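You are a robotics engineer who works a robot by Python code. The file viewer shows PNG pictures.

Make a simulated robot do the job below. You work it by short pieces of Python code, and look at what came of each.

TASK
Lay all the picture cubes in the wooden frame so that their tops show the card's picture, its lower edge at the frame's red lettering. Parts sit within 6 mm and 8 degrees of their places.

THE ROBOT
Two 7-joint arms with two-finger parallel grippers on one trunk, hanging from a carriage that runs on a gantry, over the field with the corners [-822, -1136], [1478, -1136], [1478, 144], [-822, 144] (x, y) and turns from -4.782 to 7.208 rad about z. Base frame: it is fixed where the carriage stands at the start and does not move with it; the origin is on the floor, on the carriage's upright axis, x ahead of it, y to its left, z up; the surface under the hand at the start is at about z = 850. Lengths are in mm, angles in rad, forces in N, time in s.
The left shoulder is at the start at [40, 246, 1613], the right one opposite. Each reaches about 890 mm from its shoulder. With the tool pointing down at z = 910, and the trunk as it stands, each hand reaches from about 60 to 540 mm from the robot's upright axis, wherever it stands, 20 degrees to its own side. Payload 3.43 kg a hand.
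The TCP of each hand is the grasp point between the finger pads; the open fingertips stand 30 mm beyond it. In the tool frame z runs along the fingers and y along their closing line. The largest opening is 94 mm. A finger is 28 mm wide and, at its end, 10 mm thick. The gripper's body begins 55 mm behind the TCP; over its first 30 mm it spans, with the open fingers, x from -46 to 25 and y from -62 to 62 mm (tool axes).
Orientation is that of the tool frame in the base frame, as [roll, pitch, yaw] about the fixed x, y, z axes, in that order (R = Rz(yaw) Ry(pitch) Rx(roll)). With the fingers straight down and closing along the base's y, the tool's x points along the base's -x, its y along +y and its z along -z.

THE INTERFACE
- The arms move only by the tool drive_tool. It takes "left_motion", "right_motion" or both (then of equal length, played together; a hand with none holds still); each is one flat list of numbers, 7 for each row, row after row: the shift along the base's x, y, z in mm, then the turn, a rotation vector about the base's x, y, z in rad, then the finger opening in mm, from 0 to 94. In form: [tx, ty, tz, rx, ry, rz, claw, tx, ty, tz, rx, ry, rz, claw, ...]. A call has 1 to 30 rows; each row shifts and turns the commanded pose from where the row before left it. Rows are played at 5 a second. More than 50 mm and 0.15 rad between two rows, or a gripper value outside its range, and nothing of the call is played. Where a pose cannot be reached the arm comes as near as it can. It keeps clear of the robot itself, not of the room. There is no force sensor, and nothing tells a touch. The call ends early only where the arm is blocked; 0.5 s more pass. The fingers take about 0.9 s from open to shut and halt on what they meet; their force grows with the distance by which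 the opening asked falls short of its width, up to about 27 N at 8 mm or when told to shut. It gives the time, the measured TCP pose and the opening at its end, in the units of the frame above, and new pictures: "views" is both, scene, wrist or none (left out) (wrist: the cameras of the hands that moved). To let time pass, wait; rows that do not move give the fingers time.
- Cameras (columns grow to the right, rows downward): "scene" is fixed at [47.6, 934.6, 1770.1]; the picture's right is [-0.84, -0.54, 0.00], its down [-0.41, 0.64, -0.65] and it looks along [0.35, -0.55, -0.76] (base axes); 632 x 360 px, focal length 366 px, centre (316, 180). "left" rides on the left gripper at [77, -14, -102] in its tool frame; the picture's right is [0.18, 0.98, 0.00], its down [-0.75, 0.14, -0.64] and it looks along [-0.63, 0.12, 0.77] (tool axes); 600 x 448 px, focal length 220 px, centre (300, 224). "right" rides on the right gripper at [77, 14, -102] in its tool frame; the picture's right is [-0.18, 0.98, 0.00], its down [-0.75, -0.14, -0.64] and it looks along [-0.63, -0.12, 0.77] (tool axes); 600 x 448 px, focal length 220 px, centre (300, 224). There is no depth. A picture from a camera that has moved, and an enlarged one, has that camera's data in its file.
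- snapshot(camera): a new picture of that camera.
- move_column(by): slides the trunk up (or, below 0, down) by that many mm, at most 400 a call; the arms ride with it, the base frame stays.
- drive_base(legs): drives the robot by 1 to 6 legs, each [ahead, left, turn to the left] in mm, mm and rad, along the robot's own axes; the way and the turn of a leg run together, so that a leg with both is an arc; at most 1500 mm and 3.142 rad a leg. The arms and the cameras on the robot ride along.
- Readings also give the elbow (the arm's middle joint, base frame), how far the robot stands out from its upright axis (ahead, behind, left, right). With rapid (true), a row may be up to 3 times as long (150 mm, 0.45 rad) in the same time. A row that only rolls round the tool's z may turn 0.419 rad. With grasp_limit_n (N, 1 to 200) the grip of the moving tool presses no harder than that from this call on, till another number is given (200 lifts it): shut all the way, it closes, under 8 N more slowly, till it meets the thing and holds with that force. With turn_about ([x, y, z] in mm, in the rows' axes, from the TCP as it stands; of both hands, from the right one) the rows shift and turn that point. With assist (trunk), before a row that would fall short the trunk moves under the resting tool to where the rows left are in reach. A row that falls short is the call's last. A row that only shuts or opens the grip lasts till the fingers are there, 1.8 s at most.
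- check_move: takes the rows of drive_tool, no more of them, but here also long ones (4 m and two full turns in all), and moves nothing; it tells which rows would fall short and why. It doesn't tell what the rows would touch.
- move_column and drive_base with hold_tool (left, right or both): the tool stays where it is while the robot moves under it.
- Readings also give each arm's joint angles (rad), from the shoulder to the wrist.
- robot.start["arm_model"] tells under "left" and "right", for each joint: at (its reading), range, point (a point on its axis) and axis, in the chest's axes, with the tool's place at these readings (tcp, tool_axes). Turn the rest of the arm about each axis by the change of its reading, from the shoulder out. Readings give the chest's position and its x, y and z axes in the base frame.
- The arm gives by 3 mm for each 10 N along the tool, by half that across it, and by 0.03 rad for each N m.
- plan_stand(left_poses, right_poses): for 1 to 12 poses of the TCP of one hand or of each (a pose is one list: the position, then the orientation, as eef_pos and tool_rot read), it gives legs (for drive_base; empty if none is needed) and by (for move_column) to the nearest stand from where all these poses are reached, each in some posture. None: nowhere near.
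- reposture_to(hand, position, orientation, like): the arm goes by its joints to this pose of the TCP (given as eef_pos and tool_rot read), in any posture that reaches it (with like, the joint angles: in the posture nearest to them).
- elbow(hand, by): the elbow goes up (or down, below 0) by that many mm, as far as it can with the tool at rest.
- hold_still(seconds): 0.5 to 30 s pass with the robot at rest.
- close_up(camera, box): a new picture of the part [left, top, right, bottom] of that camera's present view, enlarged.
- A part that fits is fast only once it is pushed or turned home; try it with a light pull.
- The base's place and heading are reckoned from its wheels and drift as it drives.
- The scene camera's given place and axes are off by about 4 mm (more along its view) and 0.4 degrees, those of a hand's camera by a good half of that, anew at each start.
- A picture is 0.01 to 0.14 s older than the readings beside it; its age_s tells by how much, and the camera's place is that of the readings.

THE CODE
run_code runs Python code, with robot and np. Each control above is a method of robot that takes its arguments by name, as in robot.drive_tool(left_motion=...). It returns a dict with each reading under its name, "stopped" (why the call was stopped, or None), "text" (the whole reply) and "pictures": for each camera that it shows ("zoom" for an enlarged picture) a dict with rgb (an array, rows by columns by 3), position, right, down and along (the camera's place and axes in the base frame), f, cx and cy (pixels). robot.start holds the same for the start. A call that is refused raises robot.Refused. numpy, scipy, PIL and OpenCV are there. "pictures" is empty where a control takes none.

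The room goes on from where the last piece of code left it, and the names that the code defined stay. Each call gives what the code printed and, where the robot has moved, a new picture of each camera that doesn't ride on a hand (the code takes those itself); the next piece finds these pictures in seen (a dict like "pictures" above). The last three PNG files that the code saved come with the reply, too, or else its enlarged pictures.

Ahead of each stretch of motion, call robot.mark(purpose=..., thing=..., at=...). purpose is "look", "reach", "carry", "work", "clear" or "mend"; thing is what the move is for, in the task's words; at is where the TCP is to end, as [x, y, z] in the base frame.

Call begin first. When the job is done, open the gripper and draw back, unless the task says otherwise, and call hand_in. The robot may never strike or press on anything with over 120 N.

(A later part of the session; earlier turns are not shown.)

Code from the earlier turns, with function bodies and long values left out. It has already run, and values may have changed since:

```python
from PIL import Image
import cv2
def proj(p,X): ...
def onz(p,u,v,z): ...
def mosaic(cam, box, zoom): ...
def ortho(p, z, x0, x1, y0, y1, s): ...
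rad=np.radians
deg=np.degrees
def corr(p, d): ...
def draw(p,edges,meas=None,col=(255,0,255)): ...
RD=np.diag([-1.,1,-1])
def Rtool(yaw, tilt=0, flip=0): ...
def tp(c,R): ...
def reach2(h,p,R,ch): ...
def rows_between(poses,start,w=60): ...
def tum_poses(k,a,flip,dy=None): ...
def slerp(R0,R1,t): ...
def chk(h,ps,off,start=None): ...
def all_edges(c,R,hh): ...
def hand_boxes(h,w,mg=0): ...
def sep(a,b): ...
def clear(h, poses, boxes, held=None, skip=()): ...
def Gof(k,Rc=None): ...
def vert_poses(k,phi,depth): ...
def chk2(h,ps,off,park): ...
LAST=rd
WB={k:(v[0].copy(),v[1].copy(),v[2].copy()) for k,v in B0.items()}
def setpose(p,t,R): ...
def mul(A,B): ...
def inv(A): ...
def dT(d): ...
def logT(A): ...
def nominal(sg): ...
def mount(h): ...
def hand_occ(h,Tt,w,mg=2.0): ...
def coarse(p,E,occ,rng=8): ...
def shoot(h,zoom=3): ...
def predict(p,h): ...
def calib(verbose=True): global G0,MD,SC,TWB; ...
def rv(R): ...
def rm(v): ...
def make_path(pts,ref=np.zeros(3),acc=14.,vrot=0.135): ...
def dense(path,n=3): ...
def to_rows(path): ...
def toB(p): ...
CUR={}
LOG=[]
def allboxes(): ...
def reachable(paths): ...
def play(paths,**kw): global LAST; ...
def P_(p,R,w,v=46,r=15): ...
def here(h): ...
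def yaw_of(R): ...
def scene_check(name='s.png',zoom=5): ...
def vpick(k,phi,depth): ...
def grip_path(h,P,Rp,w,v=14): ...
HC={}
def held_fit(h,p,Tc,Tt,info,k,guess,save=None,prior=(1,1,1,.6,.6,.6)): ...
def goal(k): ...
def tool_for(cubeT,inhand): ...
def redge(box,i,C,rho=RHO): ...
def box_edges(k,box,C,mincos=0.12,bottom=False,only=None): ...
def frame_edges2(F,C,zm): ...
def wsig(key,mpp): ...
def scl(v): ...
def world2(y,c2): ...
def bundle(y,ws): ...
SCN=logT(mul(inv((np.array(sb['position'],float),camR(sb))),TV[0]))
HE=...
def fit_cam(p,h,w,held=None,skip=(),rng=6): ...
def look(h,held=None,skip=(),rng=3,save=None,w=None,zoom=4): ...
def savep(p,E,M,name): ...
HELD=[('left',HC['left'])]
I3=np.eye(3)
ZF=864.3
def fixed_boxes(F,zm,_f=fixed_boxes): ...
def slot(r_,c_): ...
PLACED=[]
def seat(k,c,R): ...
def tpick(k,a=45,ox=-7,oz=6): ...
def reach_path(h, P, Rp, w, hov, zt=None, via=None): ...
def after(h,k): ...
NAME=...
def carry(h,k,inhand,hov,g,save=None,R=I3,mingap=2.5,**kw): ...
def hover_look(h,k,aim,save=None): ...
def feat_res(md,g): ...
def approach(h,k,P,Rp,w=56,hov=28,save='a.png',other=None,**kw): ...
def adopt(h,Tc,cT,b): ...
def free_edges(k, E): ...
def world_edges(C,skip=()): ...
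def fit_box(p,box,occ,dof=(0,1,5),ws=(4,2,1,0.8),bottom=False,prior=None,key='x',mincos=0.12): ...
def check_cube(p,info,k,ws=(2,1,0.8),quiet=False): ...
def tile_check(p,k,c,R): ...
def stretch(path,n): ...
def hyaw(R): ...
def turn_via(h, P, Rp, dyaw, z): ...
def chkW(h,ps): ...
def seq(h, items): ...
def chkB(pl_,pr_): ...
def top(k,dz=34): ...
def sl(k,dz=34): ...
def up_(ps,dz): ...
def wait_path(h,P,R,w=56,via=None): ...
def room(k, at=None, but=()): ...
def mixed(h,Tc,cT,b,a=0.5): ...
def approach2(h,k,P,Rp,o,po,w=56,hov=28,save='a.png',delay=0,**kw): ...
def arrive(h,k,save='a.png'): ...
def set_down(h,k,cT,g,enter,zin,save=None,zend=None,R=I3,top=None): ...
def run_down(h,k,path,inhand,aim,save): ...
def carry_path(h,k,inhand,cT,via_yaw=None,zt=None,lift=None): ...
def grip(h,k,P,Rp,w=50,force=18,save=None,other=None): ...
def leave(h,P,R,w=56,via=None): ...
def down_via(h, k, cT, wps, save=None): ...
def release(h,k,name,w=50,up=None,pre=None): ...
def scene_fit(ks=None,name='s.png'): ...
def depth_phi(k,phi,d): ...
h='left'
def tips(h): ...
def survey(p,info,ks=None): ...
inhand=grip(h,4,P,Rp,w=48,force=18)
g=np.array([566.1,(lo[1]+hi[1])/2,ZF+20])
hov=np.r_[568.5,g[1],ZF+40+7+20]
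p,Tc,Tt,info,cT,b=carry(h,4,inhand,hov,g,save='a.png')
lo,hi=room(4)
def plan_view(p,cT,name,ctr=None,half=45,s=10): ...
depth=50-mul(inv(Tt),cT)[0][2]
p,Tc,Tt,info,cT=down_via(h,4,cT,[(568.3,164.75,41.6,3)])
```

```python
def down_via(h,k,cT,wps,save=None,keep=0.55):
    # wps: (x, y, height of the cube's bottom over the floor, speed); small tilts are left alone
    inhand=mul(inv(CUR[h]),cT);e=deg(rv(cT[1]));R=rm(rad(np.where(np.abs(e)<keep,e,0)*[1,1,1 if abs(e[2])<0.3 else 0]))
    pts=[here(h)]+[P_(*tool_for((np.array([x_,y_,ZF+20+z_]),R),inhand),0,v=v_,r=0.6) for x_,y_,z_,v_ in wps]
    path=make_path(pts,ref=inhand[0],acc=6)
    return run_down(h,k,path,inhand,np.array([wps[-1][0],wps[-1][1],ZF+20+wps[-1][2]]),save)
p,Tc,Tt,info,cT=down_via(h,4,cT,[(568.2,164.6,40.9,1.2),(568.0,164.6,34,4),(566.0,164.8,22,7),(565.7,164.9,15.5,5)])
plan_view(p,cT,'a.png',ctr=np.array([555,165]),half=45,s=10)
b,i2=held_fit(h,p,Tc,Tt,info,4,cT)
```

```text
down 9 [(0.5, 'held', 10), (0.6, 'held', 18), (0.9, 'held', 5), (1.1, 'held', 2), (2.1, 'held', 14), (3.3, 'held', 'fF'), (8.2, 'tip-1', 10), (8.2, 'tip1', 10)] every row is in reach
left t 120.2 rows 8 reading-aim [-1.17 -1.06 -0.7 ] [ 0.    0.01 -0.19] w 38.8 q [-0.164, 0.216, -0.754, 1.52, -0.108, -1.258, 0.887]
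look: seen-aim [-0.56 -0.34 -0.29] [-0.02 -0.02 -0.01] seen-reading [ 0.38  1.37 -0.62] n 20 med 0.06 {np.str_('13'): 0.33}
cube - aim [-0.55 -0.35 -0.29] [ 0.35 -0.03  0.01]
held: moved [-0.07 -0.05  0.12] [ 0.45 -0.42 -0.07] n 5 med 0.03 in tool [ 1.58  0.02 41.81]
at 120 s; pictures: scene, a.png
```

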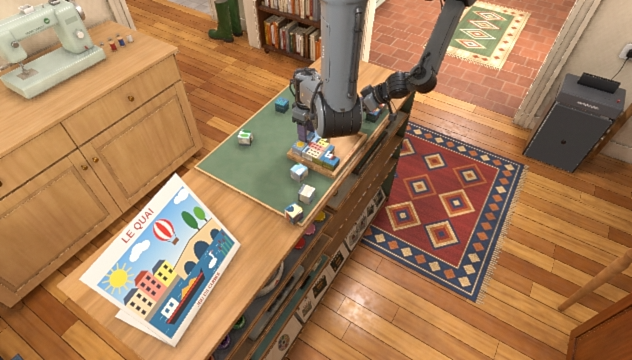

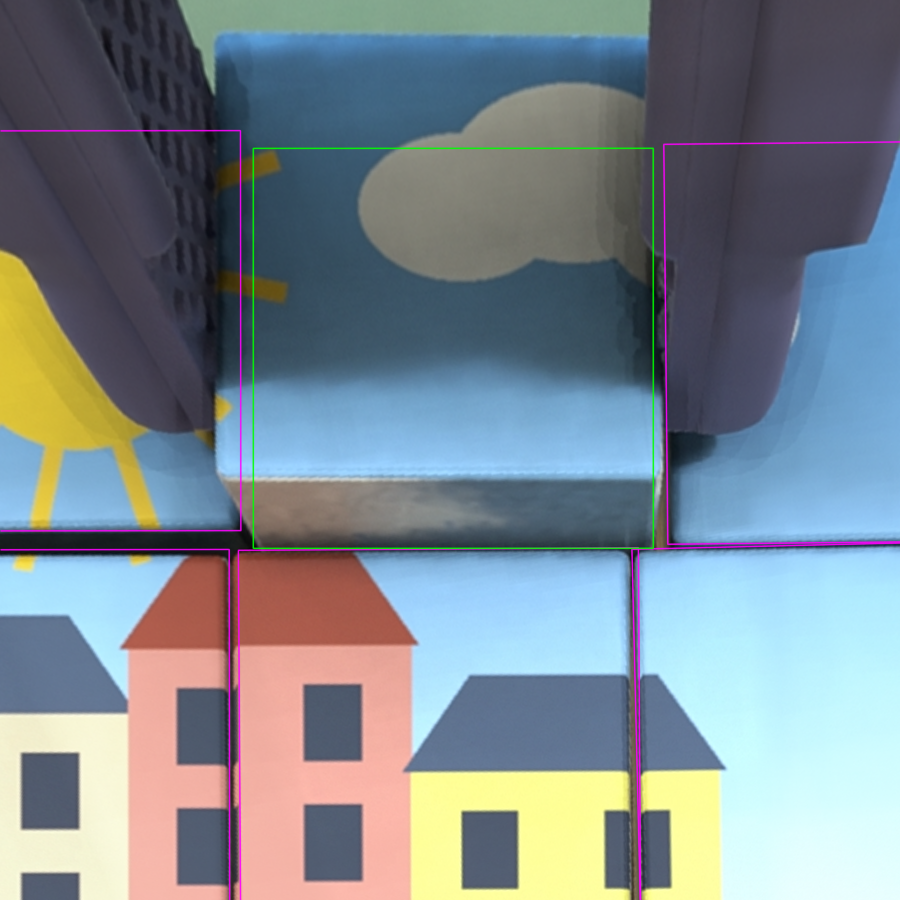

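```python
def finish_drop(h,k,cT,xy=None,gap=1.5,w=46):
    depth=50-mul(inv(CUR[h]),cT)[0][2];xy=cT[0][:2] if xy is None else np.array(xy)
    d=np.r_[xy-cT[0][:2],gap-tips(h)];p0,R0=CUR[h]
    if np.linalg.norm(d)>2.5:
        play({h:make_path([here(h),P_(p0+d,R0,0,v=4)],acc=6)});pre=None
    else: pre=d if np.linalg.norm(d)>0.5 else None
    seat(k,np.r_[xy,0],cT[1]);release(h,k,NAME[k],w=w,pre=pre)
    return after(h,k)
p,Tc,Tt,info=finish_drop(h,4,cT,[565.6,165.0])
plan_view(p,None,'b.png',ctr=np.array([530,165]),half=70,s=6)
survey(p,info)
P,Rp=vpick(7,-90,7.5)
approach(h,7,P,Rp,w=54,hov=22,zt=ZF+40+20)
P,Rp=vpick(7,-90,7.5)
inhand=grip(h,7,P,Rp,w=48,force=18)
```

```text
left t 121.0 rows 3 reading-aim [ 0.15 -0.28 -0.19] [-0.1   0.03 -0.18] w 38.8 q [-0.159, 0.213, -0.754, 1.501, -0.108, -1.244, 0.885]
release [(1.4, 'tip-1', 2), (2.1, 'tip1', 5), (2.7, 'tip1', 4)]
left t 122.6 rows 3 reading-aim [ 0.54  0.23 -0.3 ] [-0.1  -0.08 -0.18] w 46.1 q [-0.171, 0.22, -0.745, 1.539, -0.112, -1.269, 0.883]
look: seen-aim [-0.15  0.84 -0.35] [-0.07 -0.04 -0.07] seen-reading [ 0.86 -0.24  0.6 ] n 19 med 0.07 
cube 4 shift [0.82 0.  ] yaw 0.13 n 1 of 1 med 0.02 sd [0.11 0.6  0.44]
placed 4 (0, 1) [566.42 165.  ] yaw 0.15 off grid [ 0.07 -0.42] walls far 0.6 near 124.1 left 42.0 right 123.4
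  18 (1, 2) [525.49 126.31] yaw 1.16 shift [-0.05 -0.02] n 2 sd [0.12 0.09 0.38]
reach 16 [(11.3, 'tip-1', 2), (11.3, 'tip-1', 18), (11.4, 'tip-1', 10), (11.4, 'tip-1', 4), (11.9, 'tip1', 5)] every row is in reach
left t 125.8 rows 15 reading-aim [ 0.58 -1.5   0.08] [-0.37  0.   -0.08] w 53.7 q [-0.737, -0.014, 0.305, 1.751, -0.379, -1.007, 1.379]
look: seen-aim [ 0.54 -1.96  0.67] [-0.95 -0.18 -0.25] seen-reading [ 0.72 -0.13  0.03] n 9 med 0.05 
cube 7 shift [ 0.03 -0.01] yaw -0.38 n 6 of 6 med 0.05 sd [0.07 0.09 0.32]
grip [(4.0, 'tip-1', 7), (4.0, 'tip1', 7), (18.5, 'fin-1', 7), (18.5, 'fin1', 7)]
left t 127.7 rows 5 reading-aim [-0.03  0.7  -1.42] [0.54 0.05 0.24] w 38.9 q [-0.707, 0.014, 0.265, 1.665, -0.304, -0.958, 1.349]
look: seen-aim [-0.24  0.61  1.42] [0.55 0.06 0.33] seen-reading [-1.   -0.98  1.16] n 3 med 0.01 
gripped: cube moved [-0.79  0.46] 0.84 n 7 med 0.20 in tool [ 0.69  0.34 43.92] width 38.9
at 128 s; pictures: scene, b.png, a.png
```

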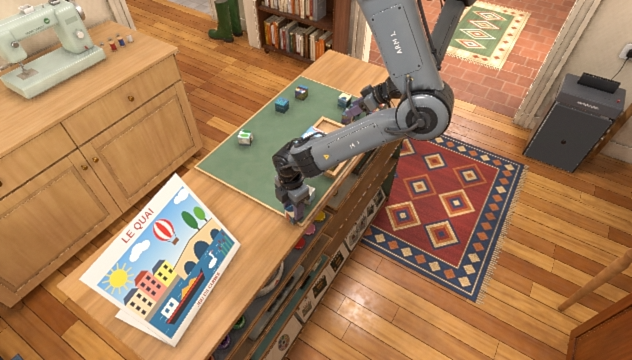

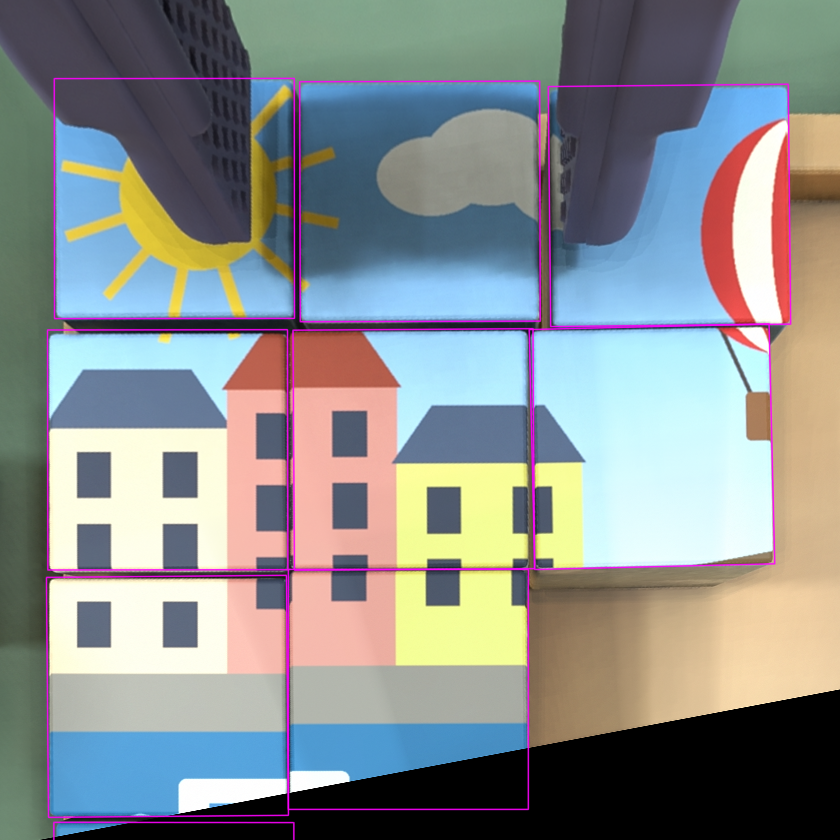

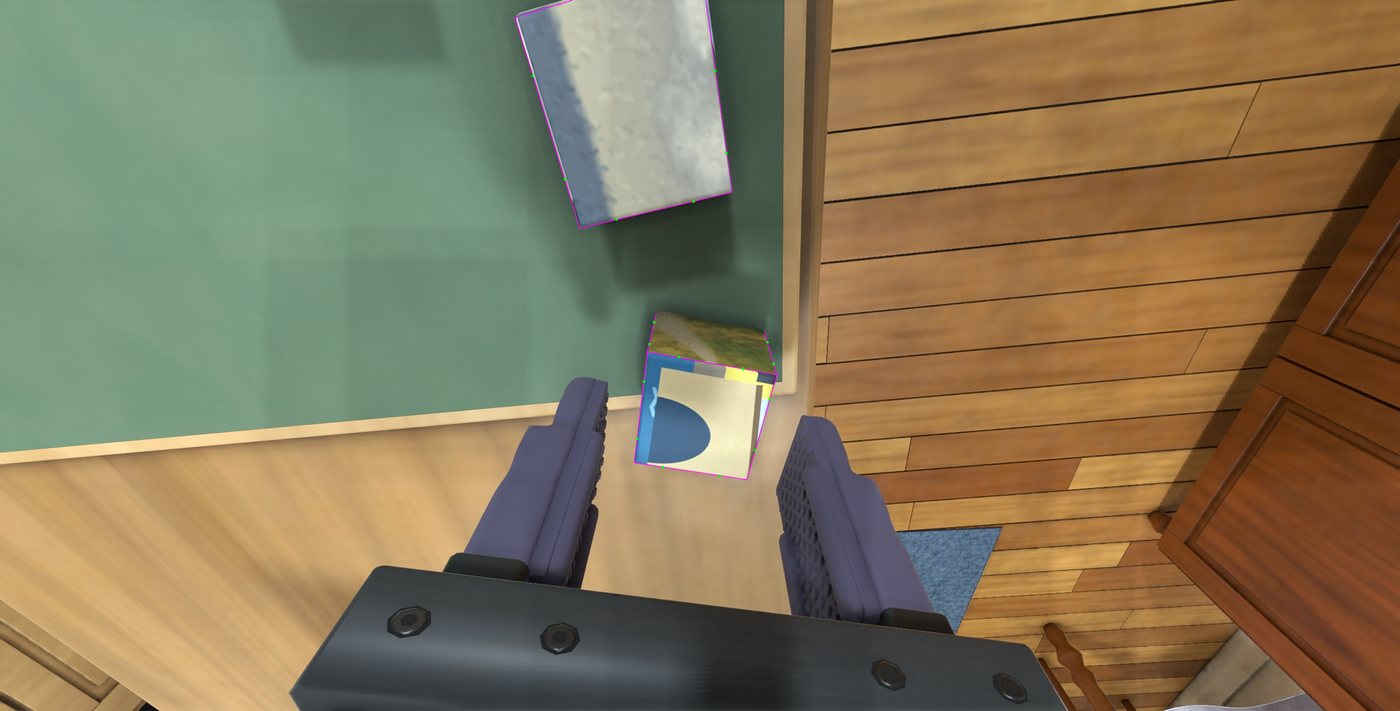

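```python
HE.pop()
lo,hi=room(7)
g=np.array([hi[0],hi[1],ZF+20]);hov=np.r_[hi[0]-3,hi[1]-3.5,ZF+40+7+20]
p,Tc,Tt,info,cT,b=carry(h,7,inhand,hov,g,save='a.png')
tile_check(p,7,*b)
```

```text
room x 442.4..485.1 ['wall', 18]  y 41.6..126.9 ['wall', 8]
carry 29 [(7.0, 'held', 10), (7.0, 'held', 18), (7.0, 'held', 8)] every row is in reach
left t 133.8 rows 28 reading-aim [-1.3   0.59 -2.75] [-0.26  0.06 -0.03] w 38.9 q [0.007, 0.374, -1.157, 1.667, -0.555, -1.269, 0.141]
look: seen-aim [ 0.5   1.35 -1.23] [-0.2   0.15  0.08] seen-reading [ 0.69  0.72 -0.48] n 22 med 0.11 
held: moved [-0.41  0.47  1.44] [-0.47  0.05 -0.77] n 7 med 0.08 in tool [ 1.13 -0.07 42.47]
cube - aim [ 0.38  1.19 -1.23] [-0.2   0.15  0.08] | refit [-0.03  1.66  0.21] [-0.67  0.21 -0.69]
tile match by quarter turns [0.66, 0.33, -0.29, -0.44]
at 134 s; pictures: scene, a.png
```

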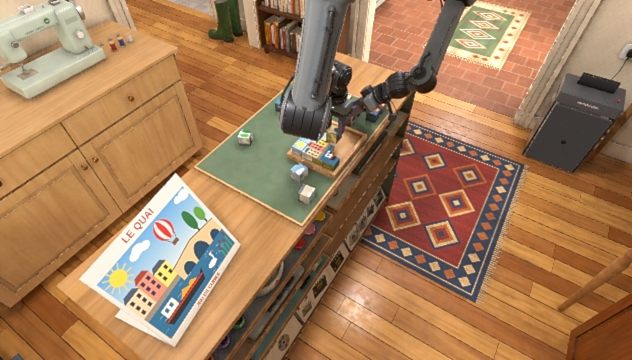

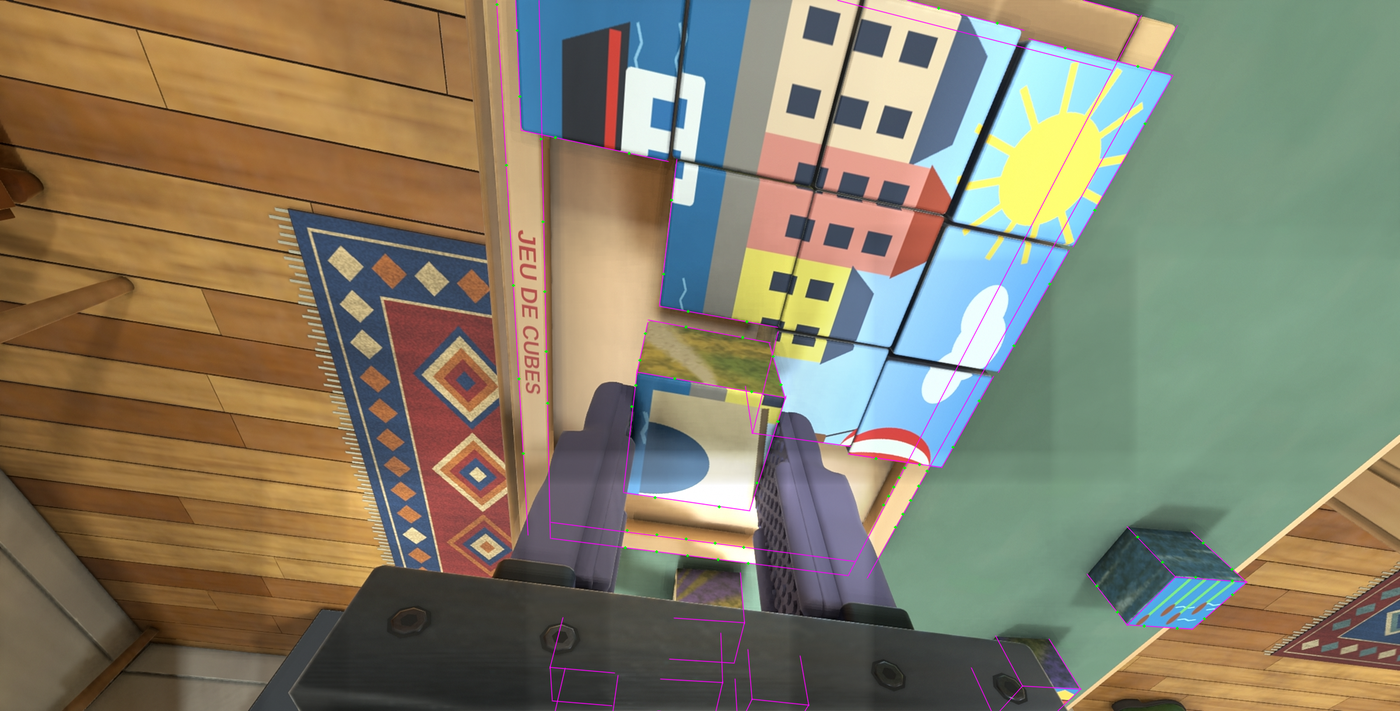

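```python
def squared(h,Tc,Tt,cT,b,a=1.0):
    # a held cube is square to the pads: take its heading from the hand
    R=cT[1];yt=Tt[1][:,1];j=np.abs(yt@R).argmax();ax=R[:,j]*np.sign(yt@R[:,j])
    R=rm(np.cross(ax,yt))@R;cT=(cT[0]*(1-a)+b[0]*a,R);HC[h]=mul(inv(Tc),cT);print('held',cT[0],deg(rv(R)),'depth %.1f'%(50-mul(inv(Tt),cT)[0][2]));return cT
cT=squared(h,Tc,Tt,cT,b);depth=50-mul(inv(Tt),cT)[0][2]
p,Tc,Tt,info,cT=down_via(h,7,cT,[(482,123.8,41.5,5),(482,123.8,22,11),(485.0,126.5,depth+5,5),(485.0,126.5,depth+2.0,3)])
print('tips',tips(h))
assert np.abs(cT[0][:2]-[485,126.5]).max()<1.6 and tips(h)<4.5
p,Tc,Tt,info=finish_drop(h,7,cT,np.minimum([485.0,126.6],(cT[0][:2]+[485,126.5])/2))
plan_view(p,None,'b.png',ctr=np.array([505,150]),half=85,s=5)
survey(p,info)
```

```text
held [482.06 125.1  931.51] [-0.2  -0.05 -0.43] depth 7.5
down 9 [(0.1, 'held', 18), (0.2, 'held', 10), (0.4, 'held', 8), (7.4, 'tip-1', 8), (7.4, 'tip1', 8), (9.4, 'held', 'floor'), (9.7, 'tip1', 18), (10.1, 'tip1', 10)] every row is in reach
left t 135.9 rows 8 reading-aim [-1.1   1.02 -0.64] [ 0.   -0.1  -0.54] w 38.9 q [0.07, 0.354, -1.25, 1.529, -0.461, -1.159, 0.117]
look: seen-aim [0.24 0.28 0.11] [-0.08 -0.01 -0.38] seen-reading [-0.42  0.46 -0.74] n 17 med 0.05 
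cube - aim [0.25 0.23 0.11] [-0.28 -0.06 -0.38]
tips 1.9035586313586919
release [(2.0, 'tip1', 18), (2.7, 'tip-1', 7), (3.3, 'tip1', 7)]
left t 137.3 rows 3 reading-aim [-0.94 -0.55 -0.52] [ 0.02 -0.09 -0.16] w 46.1 q [0.056, 0.361, -1.227, 1.564, -0.483, -1.187, 0.124]
look: seen-aim [ 0.03 -0.29 -0.45] [-0.05  0.02 -0.01] seen-reading [-0.19  1.4  -0.19] n 19 med 0.06 
cube 7 shift [0.42 0.17] yaw -0.19 n 2 of 2 med 0.01 sd [0.09 0.1  0.33]
placed 7 (2, 2) [485.42 126.77] yaw -0.57 off grid [1.27 2.45] walls far 81.6 near 43.0 left 80.3 right 85.2
  2 (0, 2) [565.89 123.21] yaw 0.53 shift [ 0.12 -0.2 ] n 2 sd [0.1  0.11 0.35]
  11 (3, 0) [442.98 206.04] yaw -0.11 shift [ 0.06 -0.  ] n 2 sd [0.09 0.07 0.3 ]
  5 (0, 0) [566.91 205.92] yaw 0.12 shift [-0.   -0.01] n 2 sd [0.1  0.06 0.25]
  7 (2, 2) [485.42 126.78] yaw -0.61 shift [0.01 0.  ] n 2 sd [0.08 0.1  0.3 ]
at 137 s; pictures: scene, b.png
```

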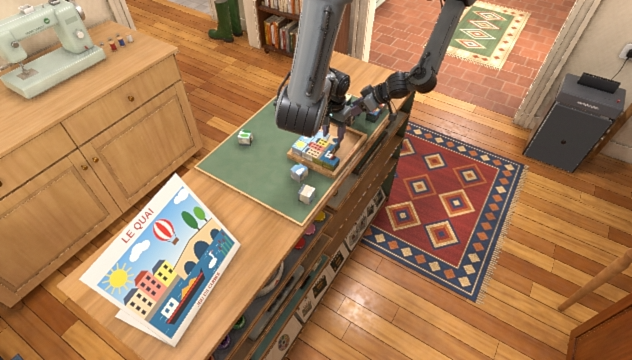

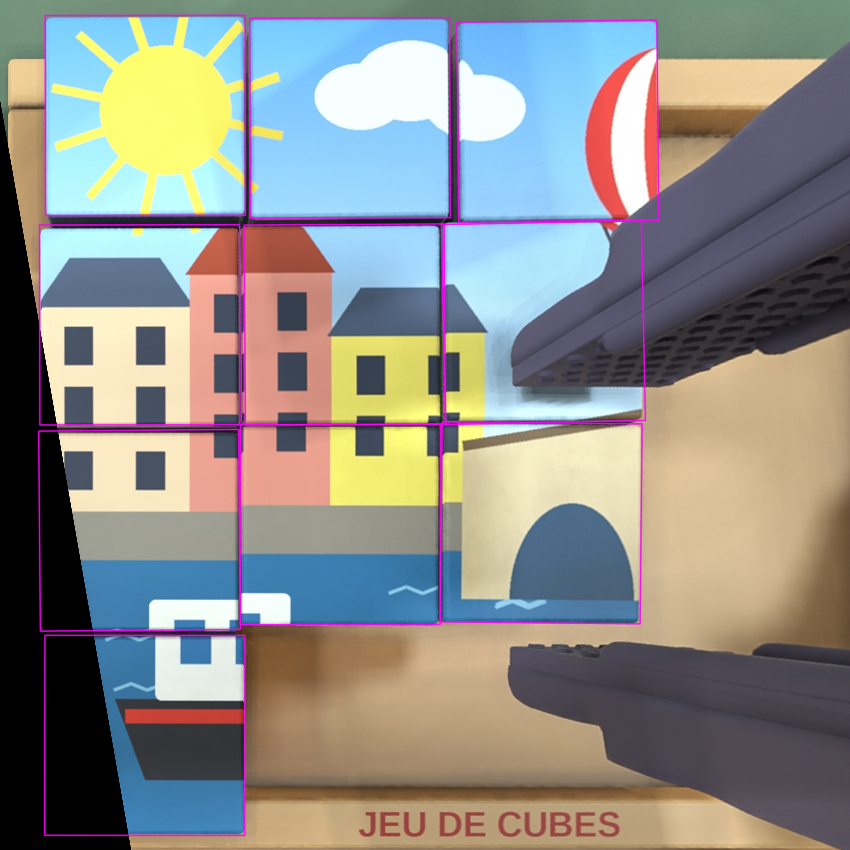

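```python
cand=[e for e in LOG if e[0]=='left' and np.linalg.norm(e[1]['position'][:2]-[416,356])<25]
pe=cand[0][1];s_=pe['rgb'].shape[1]/1400
for u,v in((832,20),(826,200),(815,390),(785,20),(783,380),(806,20)): print((u,v),onz(pe,u*s_,v*s_,846.4),onz(pe,u*s_,v*s_,854.4))
def hpick(k,depth=8,oz=2.5):
    c,R,_=WB[k];n=R[:,2];yw=deg(np.arctan2(-n[1],-n[0]));Rp=Rtool(yw,90)
    return c+n*(20-depth)+[0,0,oz]-30*Rp[:,2],Rp
P,Rp=hpick(6);print(P)
for dz in(60,80,100,120,150):
    print(dz,reach2('left',P,Rp,np.array([322,99,1613.-dz])-[0,0,4]),reach2('left',P-Rp[:,2]*25,Rp,np.array([322,99,1613.-dz])-[0,0,4]))
S=corr(mosaic('scene',[230,170,400,330],4),SCN)
E=[]
for n_,c,Rb,hh in hand_boxes('left',50): E+=all_edges(P+Rp@c,Rp@Rb,hh)
Image.fromarray(draw(S,E)).resize((1020,960),Image.LANCZOS).save('a.png')
```

```text
(832, 20) [461.7  389.78 846.4 ] [460.42 388.8  854.4 ]
(826, 200) [475.33 349.42 846.4 ] [473.5  350.09 854.4 ]
(815, 390) [494.89 285.55 846.4 ] [492.27 288.81 854.4 ]
(785, 20) [449.04 387.09 846.4 ] [448.27 386.23 854.4 ]
(783, 380) [480.72 286.95 846.4 ] [478.67 290.15 854.4 ]
(806, 20) [454.7  388.29 846.4 ] [453.7  387.38 854.4 ]
[403.36 346.51 876.9 ]
60 (0.3, array([-0.45, -0.09,  0.06,  0.46,  0.47,  1.56,  0.41])) (0.3, array([-0.43, -0.09,  0.1 ,  0.36,  0.41,  1.65,  0.37]))
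80 (0.3, array([-0.58, -0.08, -0.02,  0.71,  0.55,  1.43,  0.46])) (0.3, array([-0.58, -0.1 ,  0.02,  0.64,  0.54,  1.51,  0.46]))
100 (0.3, array([-0.68, -0.06, -0.09,  0.88,  0.59,  1.34,  0.47])) (0.3, array([-0.69, -0.08, -0.05,  0.83,  0.59,  1.41,  0.48]))
120 (0.3, array([-0.76, -0.04, -0.14,  1.02,  0.61,  1.27,  0.47])) (0.3, array([-0.77, -0.06, -0.11,  0.98,  0.62,  1.34,  0.49]))
150 (np.float64(0.291552198885464), array([-0.86,  0.01, -0.2 ,  1.21,  0.65,  1.18,  0.46])) (np.float64(0.2760704410932572), array([-0.88, -0.01, -0.19,  1.16,  0.69,  1.24,  0.5 ]))
at 137 s; pictures: a.png
```

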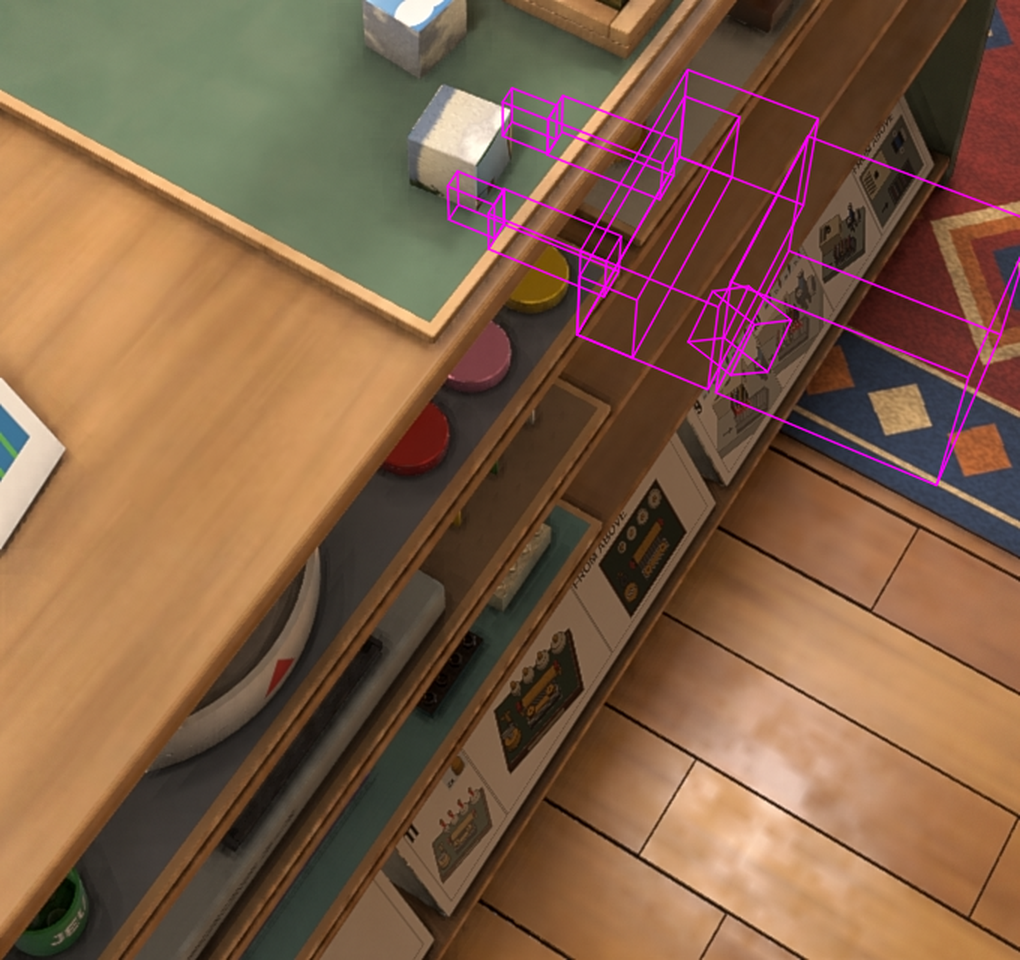

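```python
for u,v in((330,478),(480,320),(640,148),(150,665)): print((u,v),onz(S,u/1.5,v/1.5,843))
print(onz(S,432/1.5,338/1.5,854.4))
DZ=75.
P6,R6=hpick(6);PRE=P6-R6[:,2]*22
Lw=[(CUR['left'][0]+[-10,60,25],CUR['left'][1]),((CUR['left'][0]+PRE)/2+[0,0,85],slerp(CUR['left'][1],R6,.5)),(PRE+[0,0,DZ],R6)]
Q6=sl(6,50);Rq=Rtool(-90)
L2=up_([(P6,R6),(P6+[0,0,70],R6),((P6+Q6)/2+[0,0,80],slerp(R6,Rq,.5)),(Q6+[0,0,60],Rq),(Q6,Rq),(Q6+[0,0,20],Rq)],DZ)
for a,bq in((-156,0),(24,180)):
    L3=up_(seq('left',[(Q6+[0,0,20],-90),(top(9,70),a),(top(9,42),a),(top(9,110),a),(sl(9,100),bq),(sl(9,50),bq)]),DZ)
    print(a,chkB(Lw+L2+L3,[(np.array([450,-170,940+DZ]),RD)]))
for a,bq,c_,d_ in((-156,0,84,-90),(-66,90,84,-90),(-246,-90,-186,0),(114,-90,84,-90),(-156,0,-6,-180),(-156,0,-96,90)):
    L3=up_(seq('left',[(Q6+[0,0,20],-90),(top(9,70),a),(top(9,42),a),(top(9,110),a),(sl(9,100),bq),(sl(9,50),bq),(top(3,80),c_),(top(3,42),c_),(top(3,110),c_),(sl(3,100),d_),(sl(3,50),d_)]),DZ)
    print(a,bq,c_,d_,chkB(L3,[(np.array([450,-220,1000+DZ]),RD)]))
Image.fromarray(seen['scene']['rgb'][:8,:8]).save('a.png')
```

```text
(330, 478) [402.17 529.09 843.  ]
(480, 320) [390.78 416.22 843.  ]
(640, 148) [378.32 279.06 843.  ]
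(150, 665) [415.11 648.77 843.  ]
[400.69 443.97 854.4 ]
-156 every row is in reach
24 left hand would fall short: row 13, 16 (row 13: the arm would meet the robot's body; short by 19.0 mm and 0.0 rad; another posture of the arm reaches the last pose; with assist the robot looks for a p
-156 0 84 -90 every row is in reach
-66 90 84 -90 every row is in reach
-246 -90 -186 0 every row is in reach
114 -90 84 -90 every row is in reach
-156 0 -6 -180 every row is in reach
-156 0 -96 90 every row is in reach
at 137 s; pictures: scene, a.png
```

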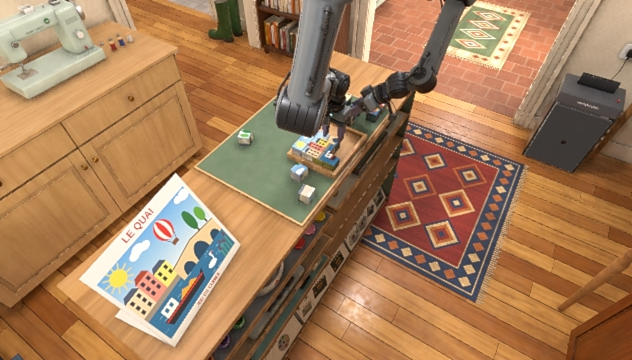

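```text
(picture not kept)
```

```python
def fixed_boxes(F,zm,_f=fixed_boxes):
    d=_f(F,zm);d['table']=(np.array([610,300,zm-408]),np.eye(3),np.array([240,750,400.]));d['mat']=(np.array([603,125,zm-4]),np.eye(3),np.array([209,319,4.]));return d
h='right';arrive(h,17,save='a.png')
ref=np.array([0,0,30.]);t0=CUR['left'][0]+CUR['left'][1]@ref
po=make_path([here('left'),P_(t0+[-6,16,22]-CUR['left'][1]@ref,CUR['left'][1],54,r=18),P_(PRE+[0,0,DZ],R6,54)],ref=ref)
P,Rp=tpick(17,45,-7,8.5)
print(len(po),clear('left',dense(po),allboxes())[:4])
robot.mark(purpose='reach',thing='picture cube (%s)'%NAME[17],at=toB(P))
pr=grip_path(h,P,Rp,48)
print(clear(h,dense(pr[:-1]),allboxes())[:6])
n=len(po);prr=[pr[0]]*(n-len(pr)+1)+pr[:-1]
print(reachable({'left':po,'right':prr}))
```

```text
look: seen-aim [ 1.63  0.44 -0.16] [0.43 0.22 0.25] seen-reading [ 0.56 -0.14 -0.42] n 49 med 0.14 
cube 17 shift [1.08 0.06] yaw 0.02 n 6 of 6 med 0.07 sd [0.21 0.1  0.4 ]
22 [(11.5, 'tip-1', 8), (11.5, 'tip-1', 7), (11.6, 'tip1', 10), (11.6, 'tip1', 18)]
[(4.0, 'tip-1', 17), (4.0, 'tip1', 17), (4.9, 'fin-1', 16), (6.6, 'tip-1', 16), (8.7, 'fin-1', 17), (8.7, 'fin1', 17)]
every row is in reach
at 137 s; pictures: scene, a.png
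```

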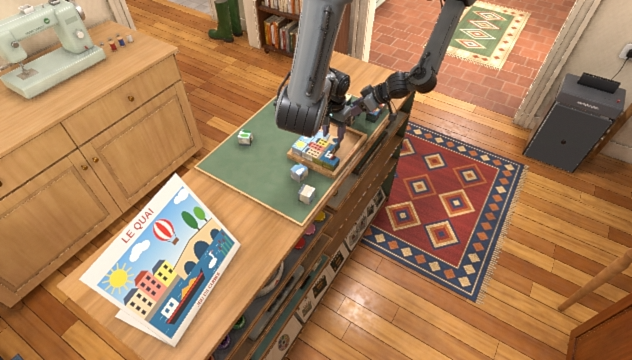

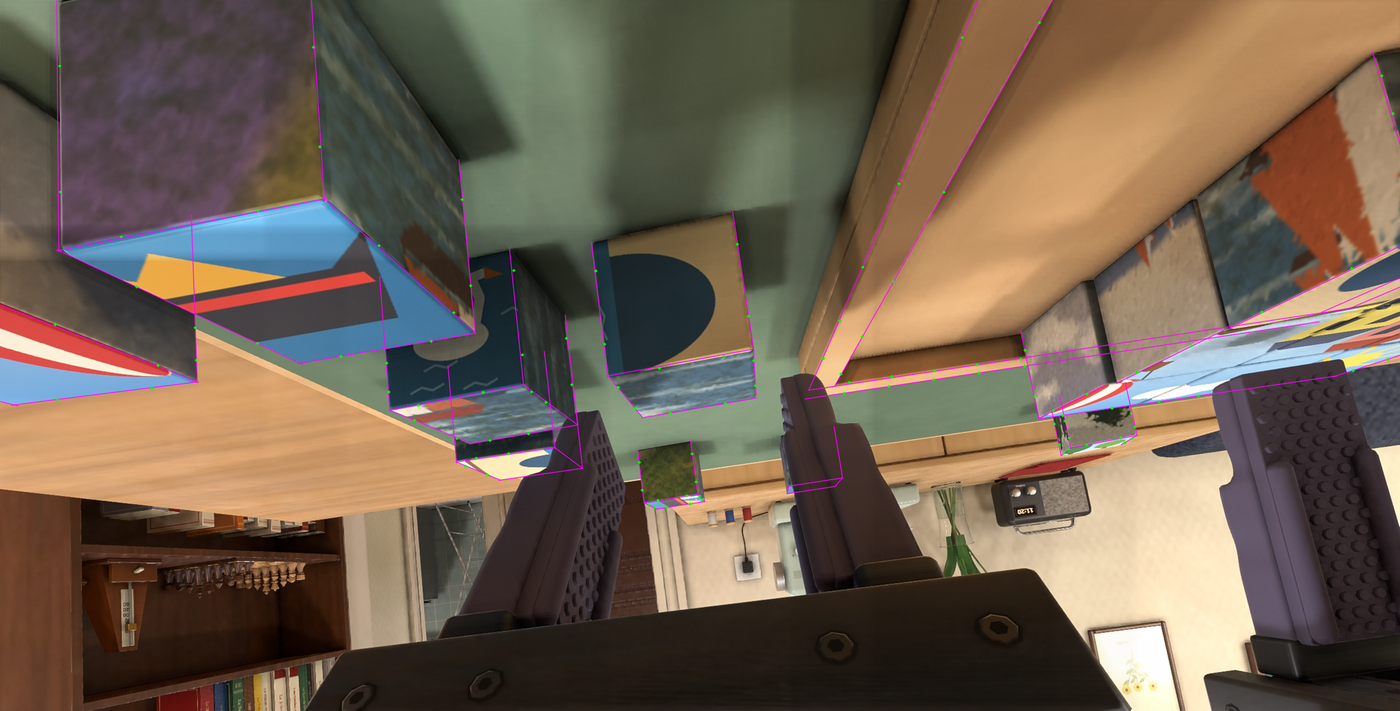

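```python
def grip(h,k,P,Rp,w=50,force=18,save=None,other=None):
    path=grip_path(h,P,Rp,w)
    c_=clear(h,dense(path[:-1]),allboxes());print('grip',c_[:6])
    assert c_==[] or c_[0][0]>1.5
    paths={h:path}
    if other:
        o,po=other;n=max(len(po),len(path)-1);po=stretch(po,n);paths={h:[path[0]]*(n-len(path)+1)+path,o:po+[po[-1]]}
        c2=clear(o,dense(po),allboxes());print('other',c2[:3]);assert not c2 or c2[0][0]>3
    txt=reachable(paths);assert txt=='every row is in reach',txt
    play(paths,grasp_limit_n=force)
    p,Tc,Tt,info=look(h,skip=(k,),rng=2)
    occ={j:v for j,v in info['occ'].items() if j!=k};occ.update(hand_occ(h,Tt,LAST[h+'_width']+1.5,0.3))
    b,i2=fit_box(p,WB[k],occ,ws=(2,1,0.8),bottom=True,prior=np.array([1,1,1,1,1,1.5]))
    if b is None: b=WB[k];i2['med']=9
    HC[h]=mul(inv(Tc),b[:2]);ih=mul(inv(Tt),b[:2])
    print('gripped: cube moved',(b[0]-WB[k][0])[:2],'%.2f'%deg(rv(b[1]@WB[k][1].T))[2],'n',i2['n'],'med %.2f'%i2['med'],'in tool',ih[0],'width',LAST[h+'_width'])
    if save: savep(p,info['E']+i2['E'],info['M']+i2['M'],save)
    if info['n']<8: HE.pop()
    elif i2['n']>=5 and i2['med']<0.12 and Tt[1][2,2]<-0.95: HELD.append((h,HC[h]))
    CUR[h]=Tt;WB[k]=b
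    assert 36.5<LAST[h+'_width']<41
    return ih
WB[17]=(WB[17][0]-[0.8,0,0],)+WB[17][1:]
P,Rp=tpick(17,45,-7,8.5)
inhand=grip(h,17,P,Rp,w=48,force=24,other=('left',po))
lo,hi=room(17)
g=np.array([485.0,hi[1],ZF+20]);hov=np.r_[484.0,hi[1]-7,ZF+17+20]
path=carry_path(h,17,inhand,(hov,I3),zt=ZF+40+20+28)
print(len(path),clear(h,dense(path),allboxes(),held=inhand,skip=(17,))[:8],reachable({h:path}))
print(clear(h,[tool_for((g,I3),inhand)+(48,)],allboxes(),skip=(17,))[:5])
```

```text
grip [(4.0, 'tip-1', 17), (4.0, 'tip1', 17), (5.5, 'fin-1', 16), (6.6, 'tip-1', 16), (8.7, 'fin-1', 17), (8.7, 'fin1', 17)]
other [(11.5, 'tip-1', 8), (11.5, 'tip-1', 7), (11.6, 'tip1', 10)]
right t 142.8 rows 22 reading-aim [-0.43 -0.63  1.94] [-0.16 -0.16 -0.04] w 38.9 q [-0.22, 0.429, -1.421, 1.258, 0.993, -0.325, 0.761]
left t 142.8 rows 22 reading-aim [-0.12 -0.53 -0.94] [0.2  0.19 0.08] w 54.3 q [-0.463, -0.133, 0.089, 0.431, 0.747, 1.62, 0.665]
look: seen-aim [-0.3  -0.95  1.14] [-0.   -0.13  0.05] seen-reading [ 0.05 -0.17 -0.1 ] n 26 med 0.10 {np.str_('9'): 0.33}
gripped: cube moved [ 0.38 -0.68] 0.48 n 6 med 0.06 in tool [ 1.47  0.2  42.25] width 38.9
room x 442.4..567.0 ['wall', 'wall']  y 41.6..86.6 ['wall', 7]
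25 [(0.0, 'held', 'mat'), (6.3, 'held', 18), (7.0, 'held', 7), (8.0, 'held', 'table'), (17.0, 'held', 'floor'), (19.8, 'tip-1', 'mat'), (19.8, 'tip1', 'mat'), (20.5, 'fin-1', 19)] every row is in reach
[(17.5, 'tip1', 'floor'), (17.9, 'tip-1', 'floor'), (19.2, 'tip1', 18), (19.8, 'tip1', 7), (20.2, 'tip-1', 7)]
at 143 s; pictures: scene, 1215_zoom.png, 1216_zoom.png, 1217_zoom.png
```

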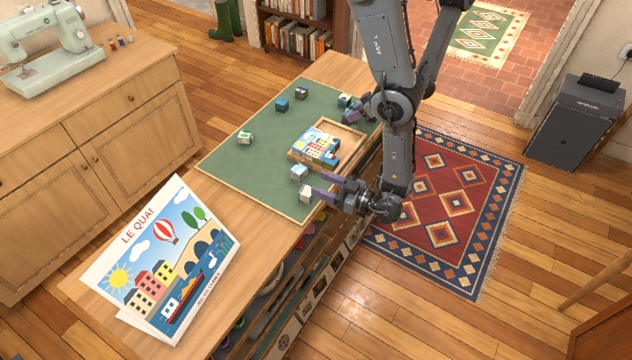

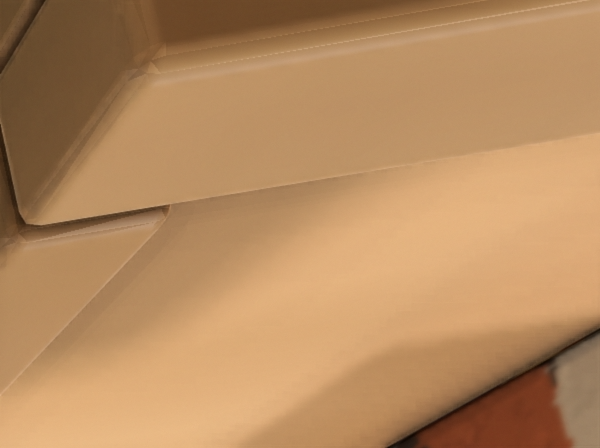

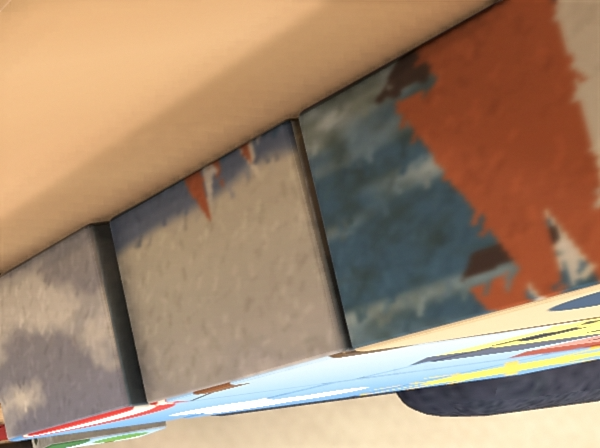

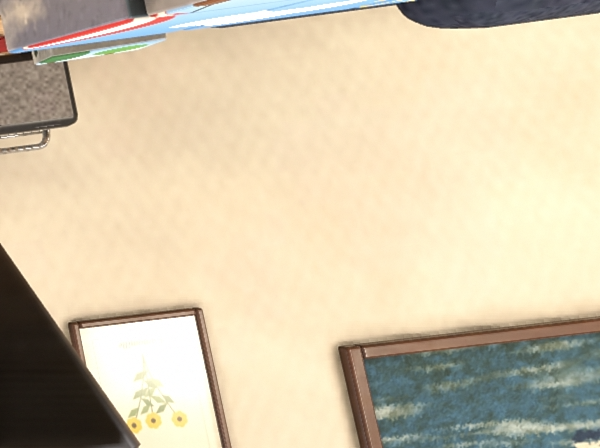

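```python
g=np.array([484.8,86.5,ZF+20])
p,Tc,Tt,info,cT,b=carry(h,17,inhand,hov,g,save='a.png',zt=ZF+40+20+28)
tile_check(p,17,*b)
```

```text
carry 25 [(6.3, 'held', 18), (7.0, 'held', 7), (17.0, 'held', 'floor'), (19.8, 'tip-1', 'mat'), (19.8, 'tip1', 'mat'), (20.5, 'fin-1', 19)] every row is in reach
right t 148.0 rows 24 reading-aim [-0.53 -1.3  -1.2 ] [-0.09  0.03  0.25] w 38.9 q [-0.337, 0.311, -0.44, 1.382, -0.824, -0.316, 2.639]
look: seen-aim [ 0.3   0.23 -0.24] [-0.15  0.27  0.17] seen-reading [0.8  0.67 1.09] n 15 med 0.06 
held: moved [ 0.05  0.09 -0.26] [ 0.25 -0.28 -0.08] n 6 med 0.06 in tool [ 1.36  0.25 42.49]
cube - aim [ 0.07  0.16 -0.32] [-0.15  0.27  0.17] | refit [ 0.12  0.25 -0.57] [ 0.1  -0.01  0.09]
tile match by quarter turns [0.94, 0.14, -0.19, 0.32]
at 148 s; pictures: scene, a.png
```

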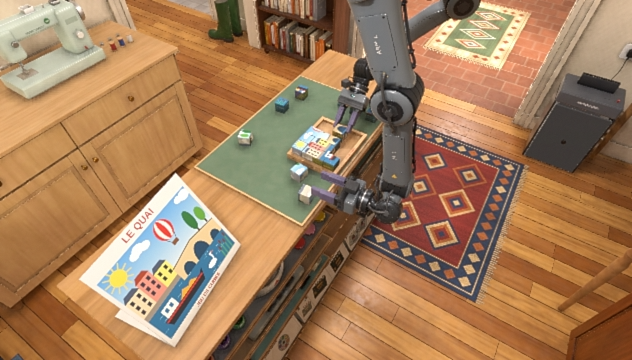

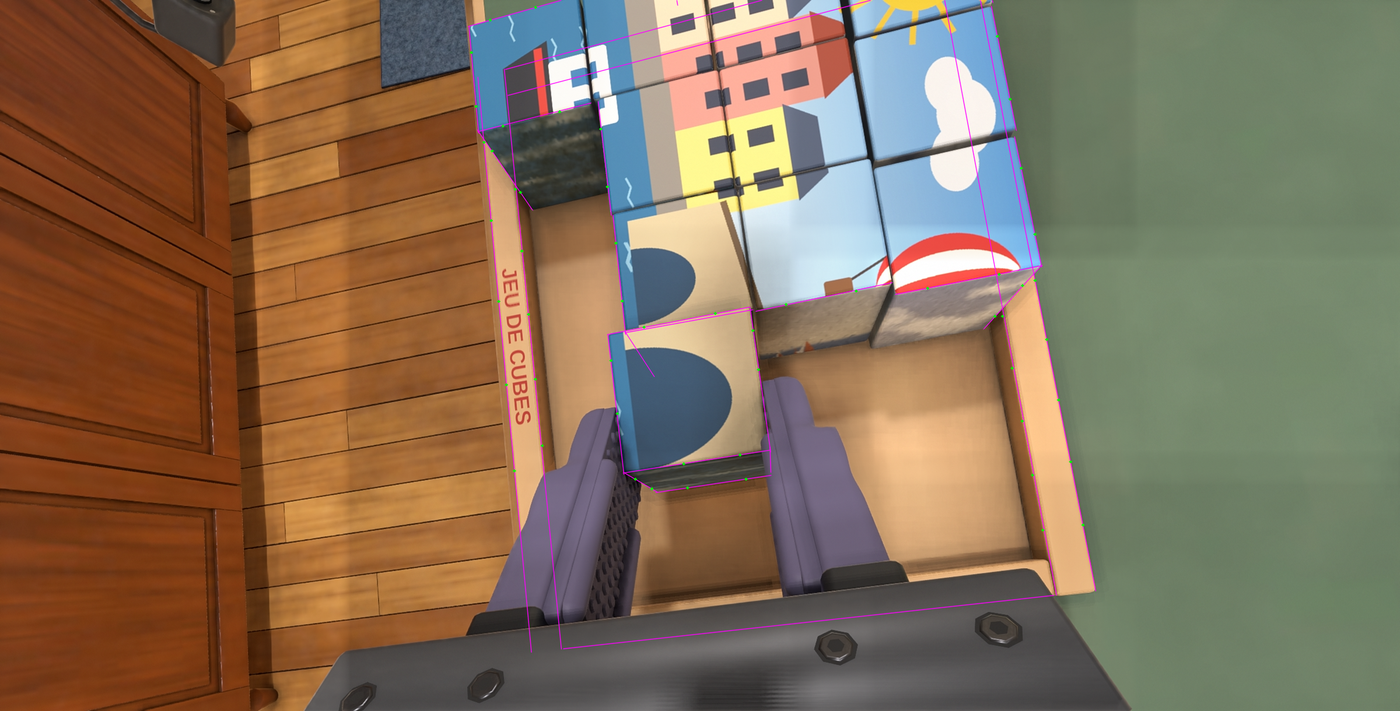

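```python
cT=squared(h,Tc,Tt,cT,b,0.5)
p,Tc,Tt,info,cT=down_via(h,17,cT,[(484.5,84.0,7,9),(484.6,86.4,2.5,4),(484.6,86.4,0,4)])
assert np.abs(cT[0]-[484.6,86.4,ZF+20]).max()<1.6
seat(17,*cT)
release(h,17,NAME[17])
p,Tc,Tt,info=after(h,17)
plan_view(p,None,'b.png',ctr=np.array([505,110]),half=85,s=5)
survey(p,info);s=calib()
P,Rp=tpick(16,43,-7,9.5)
print(clear(h,[(P,Rp,48)],allboxes())[:6])
path=reach_path(h,P,Rp,50,28);print(len(path),clear(h,dense(path),allboxes())[:4],reachable({h:path}))
```

```text
held [484.1   79.77 900.85] [-0.15  0.69  0.18] depth 7.6
down 6 [(-0.1, 'held', 'floor'), (0.1, 'held', 7), (1.4, 'held', 18), (9.8, 'held', 'mat'), (17.8, 'held', 'table'), (17.9, 'tip-1', 'floor'), (17.9, 'tip1', 'floor'), (19.2, 'tip1', 18)] every row is in reach
right t 149.3 rows 5 reading-aim [-0.16 -1.17 -1.01] [-0.11 -0.21 -0.06] w 38.9 q [-0.312, 0.281, -0.459, 1.306, -0.787, -0.293, 2.587]
look: seen-aim [-0.41  0.76  0.47] [-0.08  0.1  -0.  ] seen-reading [-0.09  0.05  1.41] n 14 med 0.12 
cube - aim [-0.46  0.71  0.42] [-0.24  0.1   0.18]
release [(4.8, 'tip1', 17), (5.2, 'tip-1', 17), (10.4, 'fin-1', 17)]
right t 151.2 rows 5 reading-aim [ 0.92  0.09 -1.38] [-0.02 -0.38 -0.02] w 49.9 q [-0.37, 0.311, -0.433, 1.464, -0.822, -0.36, 2.662]
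look: seen-aim [ 0.53  0.49 -0.75] [-0.09 -0.15 -0.05] seen-reading [0.5  0.57 1.68] n 19 med 0.09 
cube 17 shift [-0.01  0.01] yaw -0.22 n 5 of 5 med 0.06 sd [0.08 0.1  0.27]
placed 17 (2, 3) [484.14  87.13] yaw -0.04 off grid [-0.01  3.91] walls far 82.9 near 41.8 left 119.9 right 45.5
  2 (0, 2) [565.89 123.25] yaw 0.52 shift [-0.    0.03] n 3 sd [0.08 0.11 0.31]
  11 (3, 0) [443.16 205.92] yaw -0.11 shift [ 0.18 -0.11] n 4 sd [0.09 0.1  0.31]
  17 (2, 3) [484.14  87.13] yaw -0.08 shift [0. 0.] n 5 sd [0.07 0.09 0.25]
MD {'left': array([ 0.7 ,  0.32, -2.08,  0.12, -0.09,  0.11]), 'right': array([ 1.3 ,  0.27,  1.98,  0.07, -0.15, -0.09])} G [ 24.19 -64.07  21.61  39.31  13.73  28.66] W [ 2.02 -0.43 -3.87 -0.02 -0.04  0.02 -0.04  0.38 -0.06] scale -0.0012 cost 119.7 430
[(4.0, 'tip-1', 16), (4.0, 'tip1', 16), (8.3, 'fin1', 19), (9.5, 'fin-1', 16), (9.5, 'fin1', 16), (10.1, 'fin-1', 19)]
22 [(8.0, 'tip-1', 16), (8.0, 'tip1', 16), (11.2, 'tip-1', 17), (11.3, 'tip1', 17)] every row is in reach
at 151 s; pictures: scene, b.png
```

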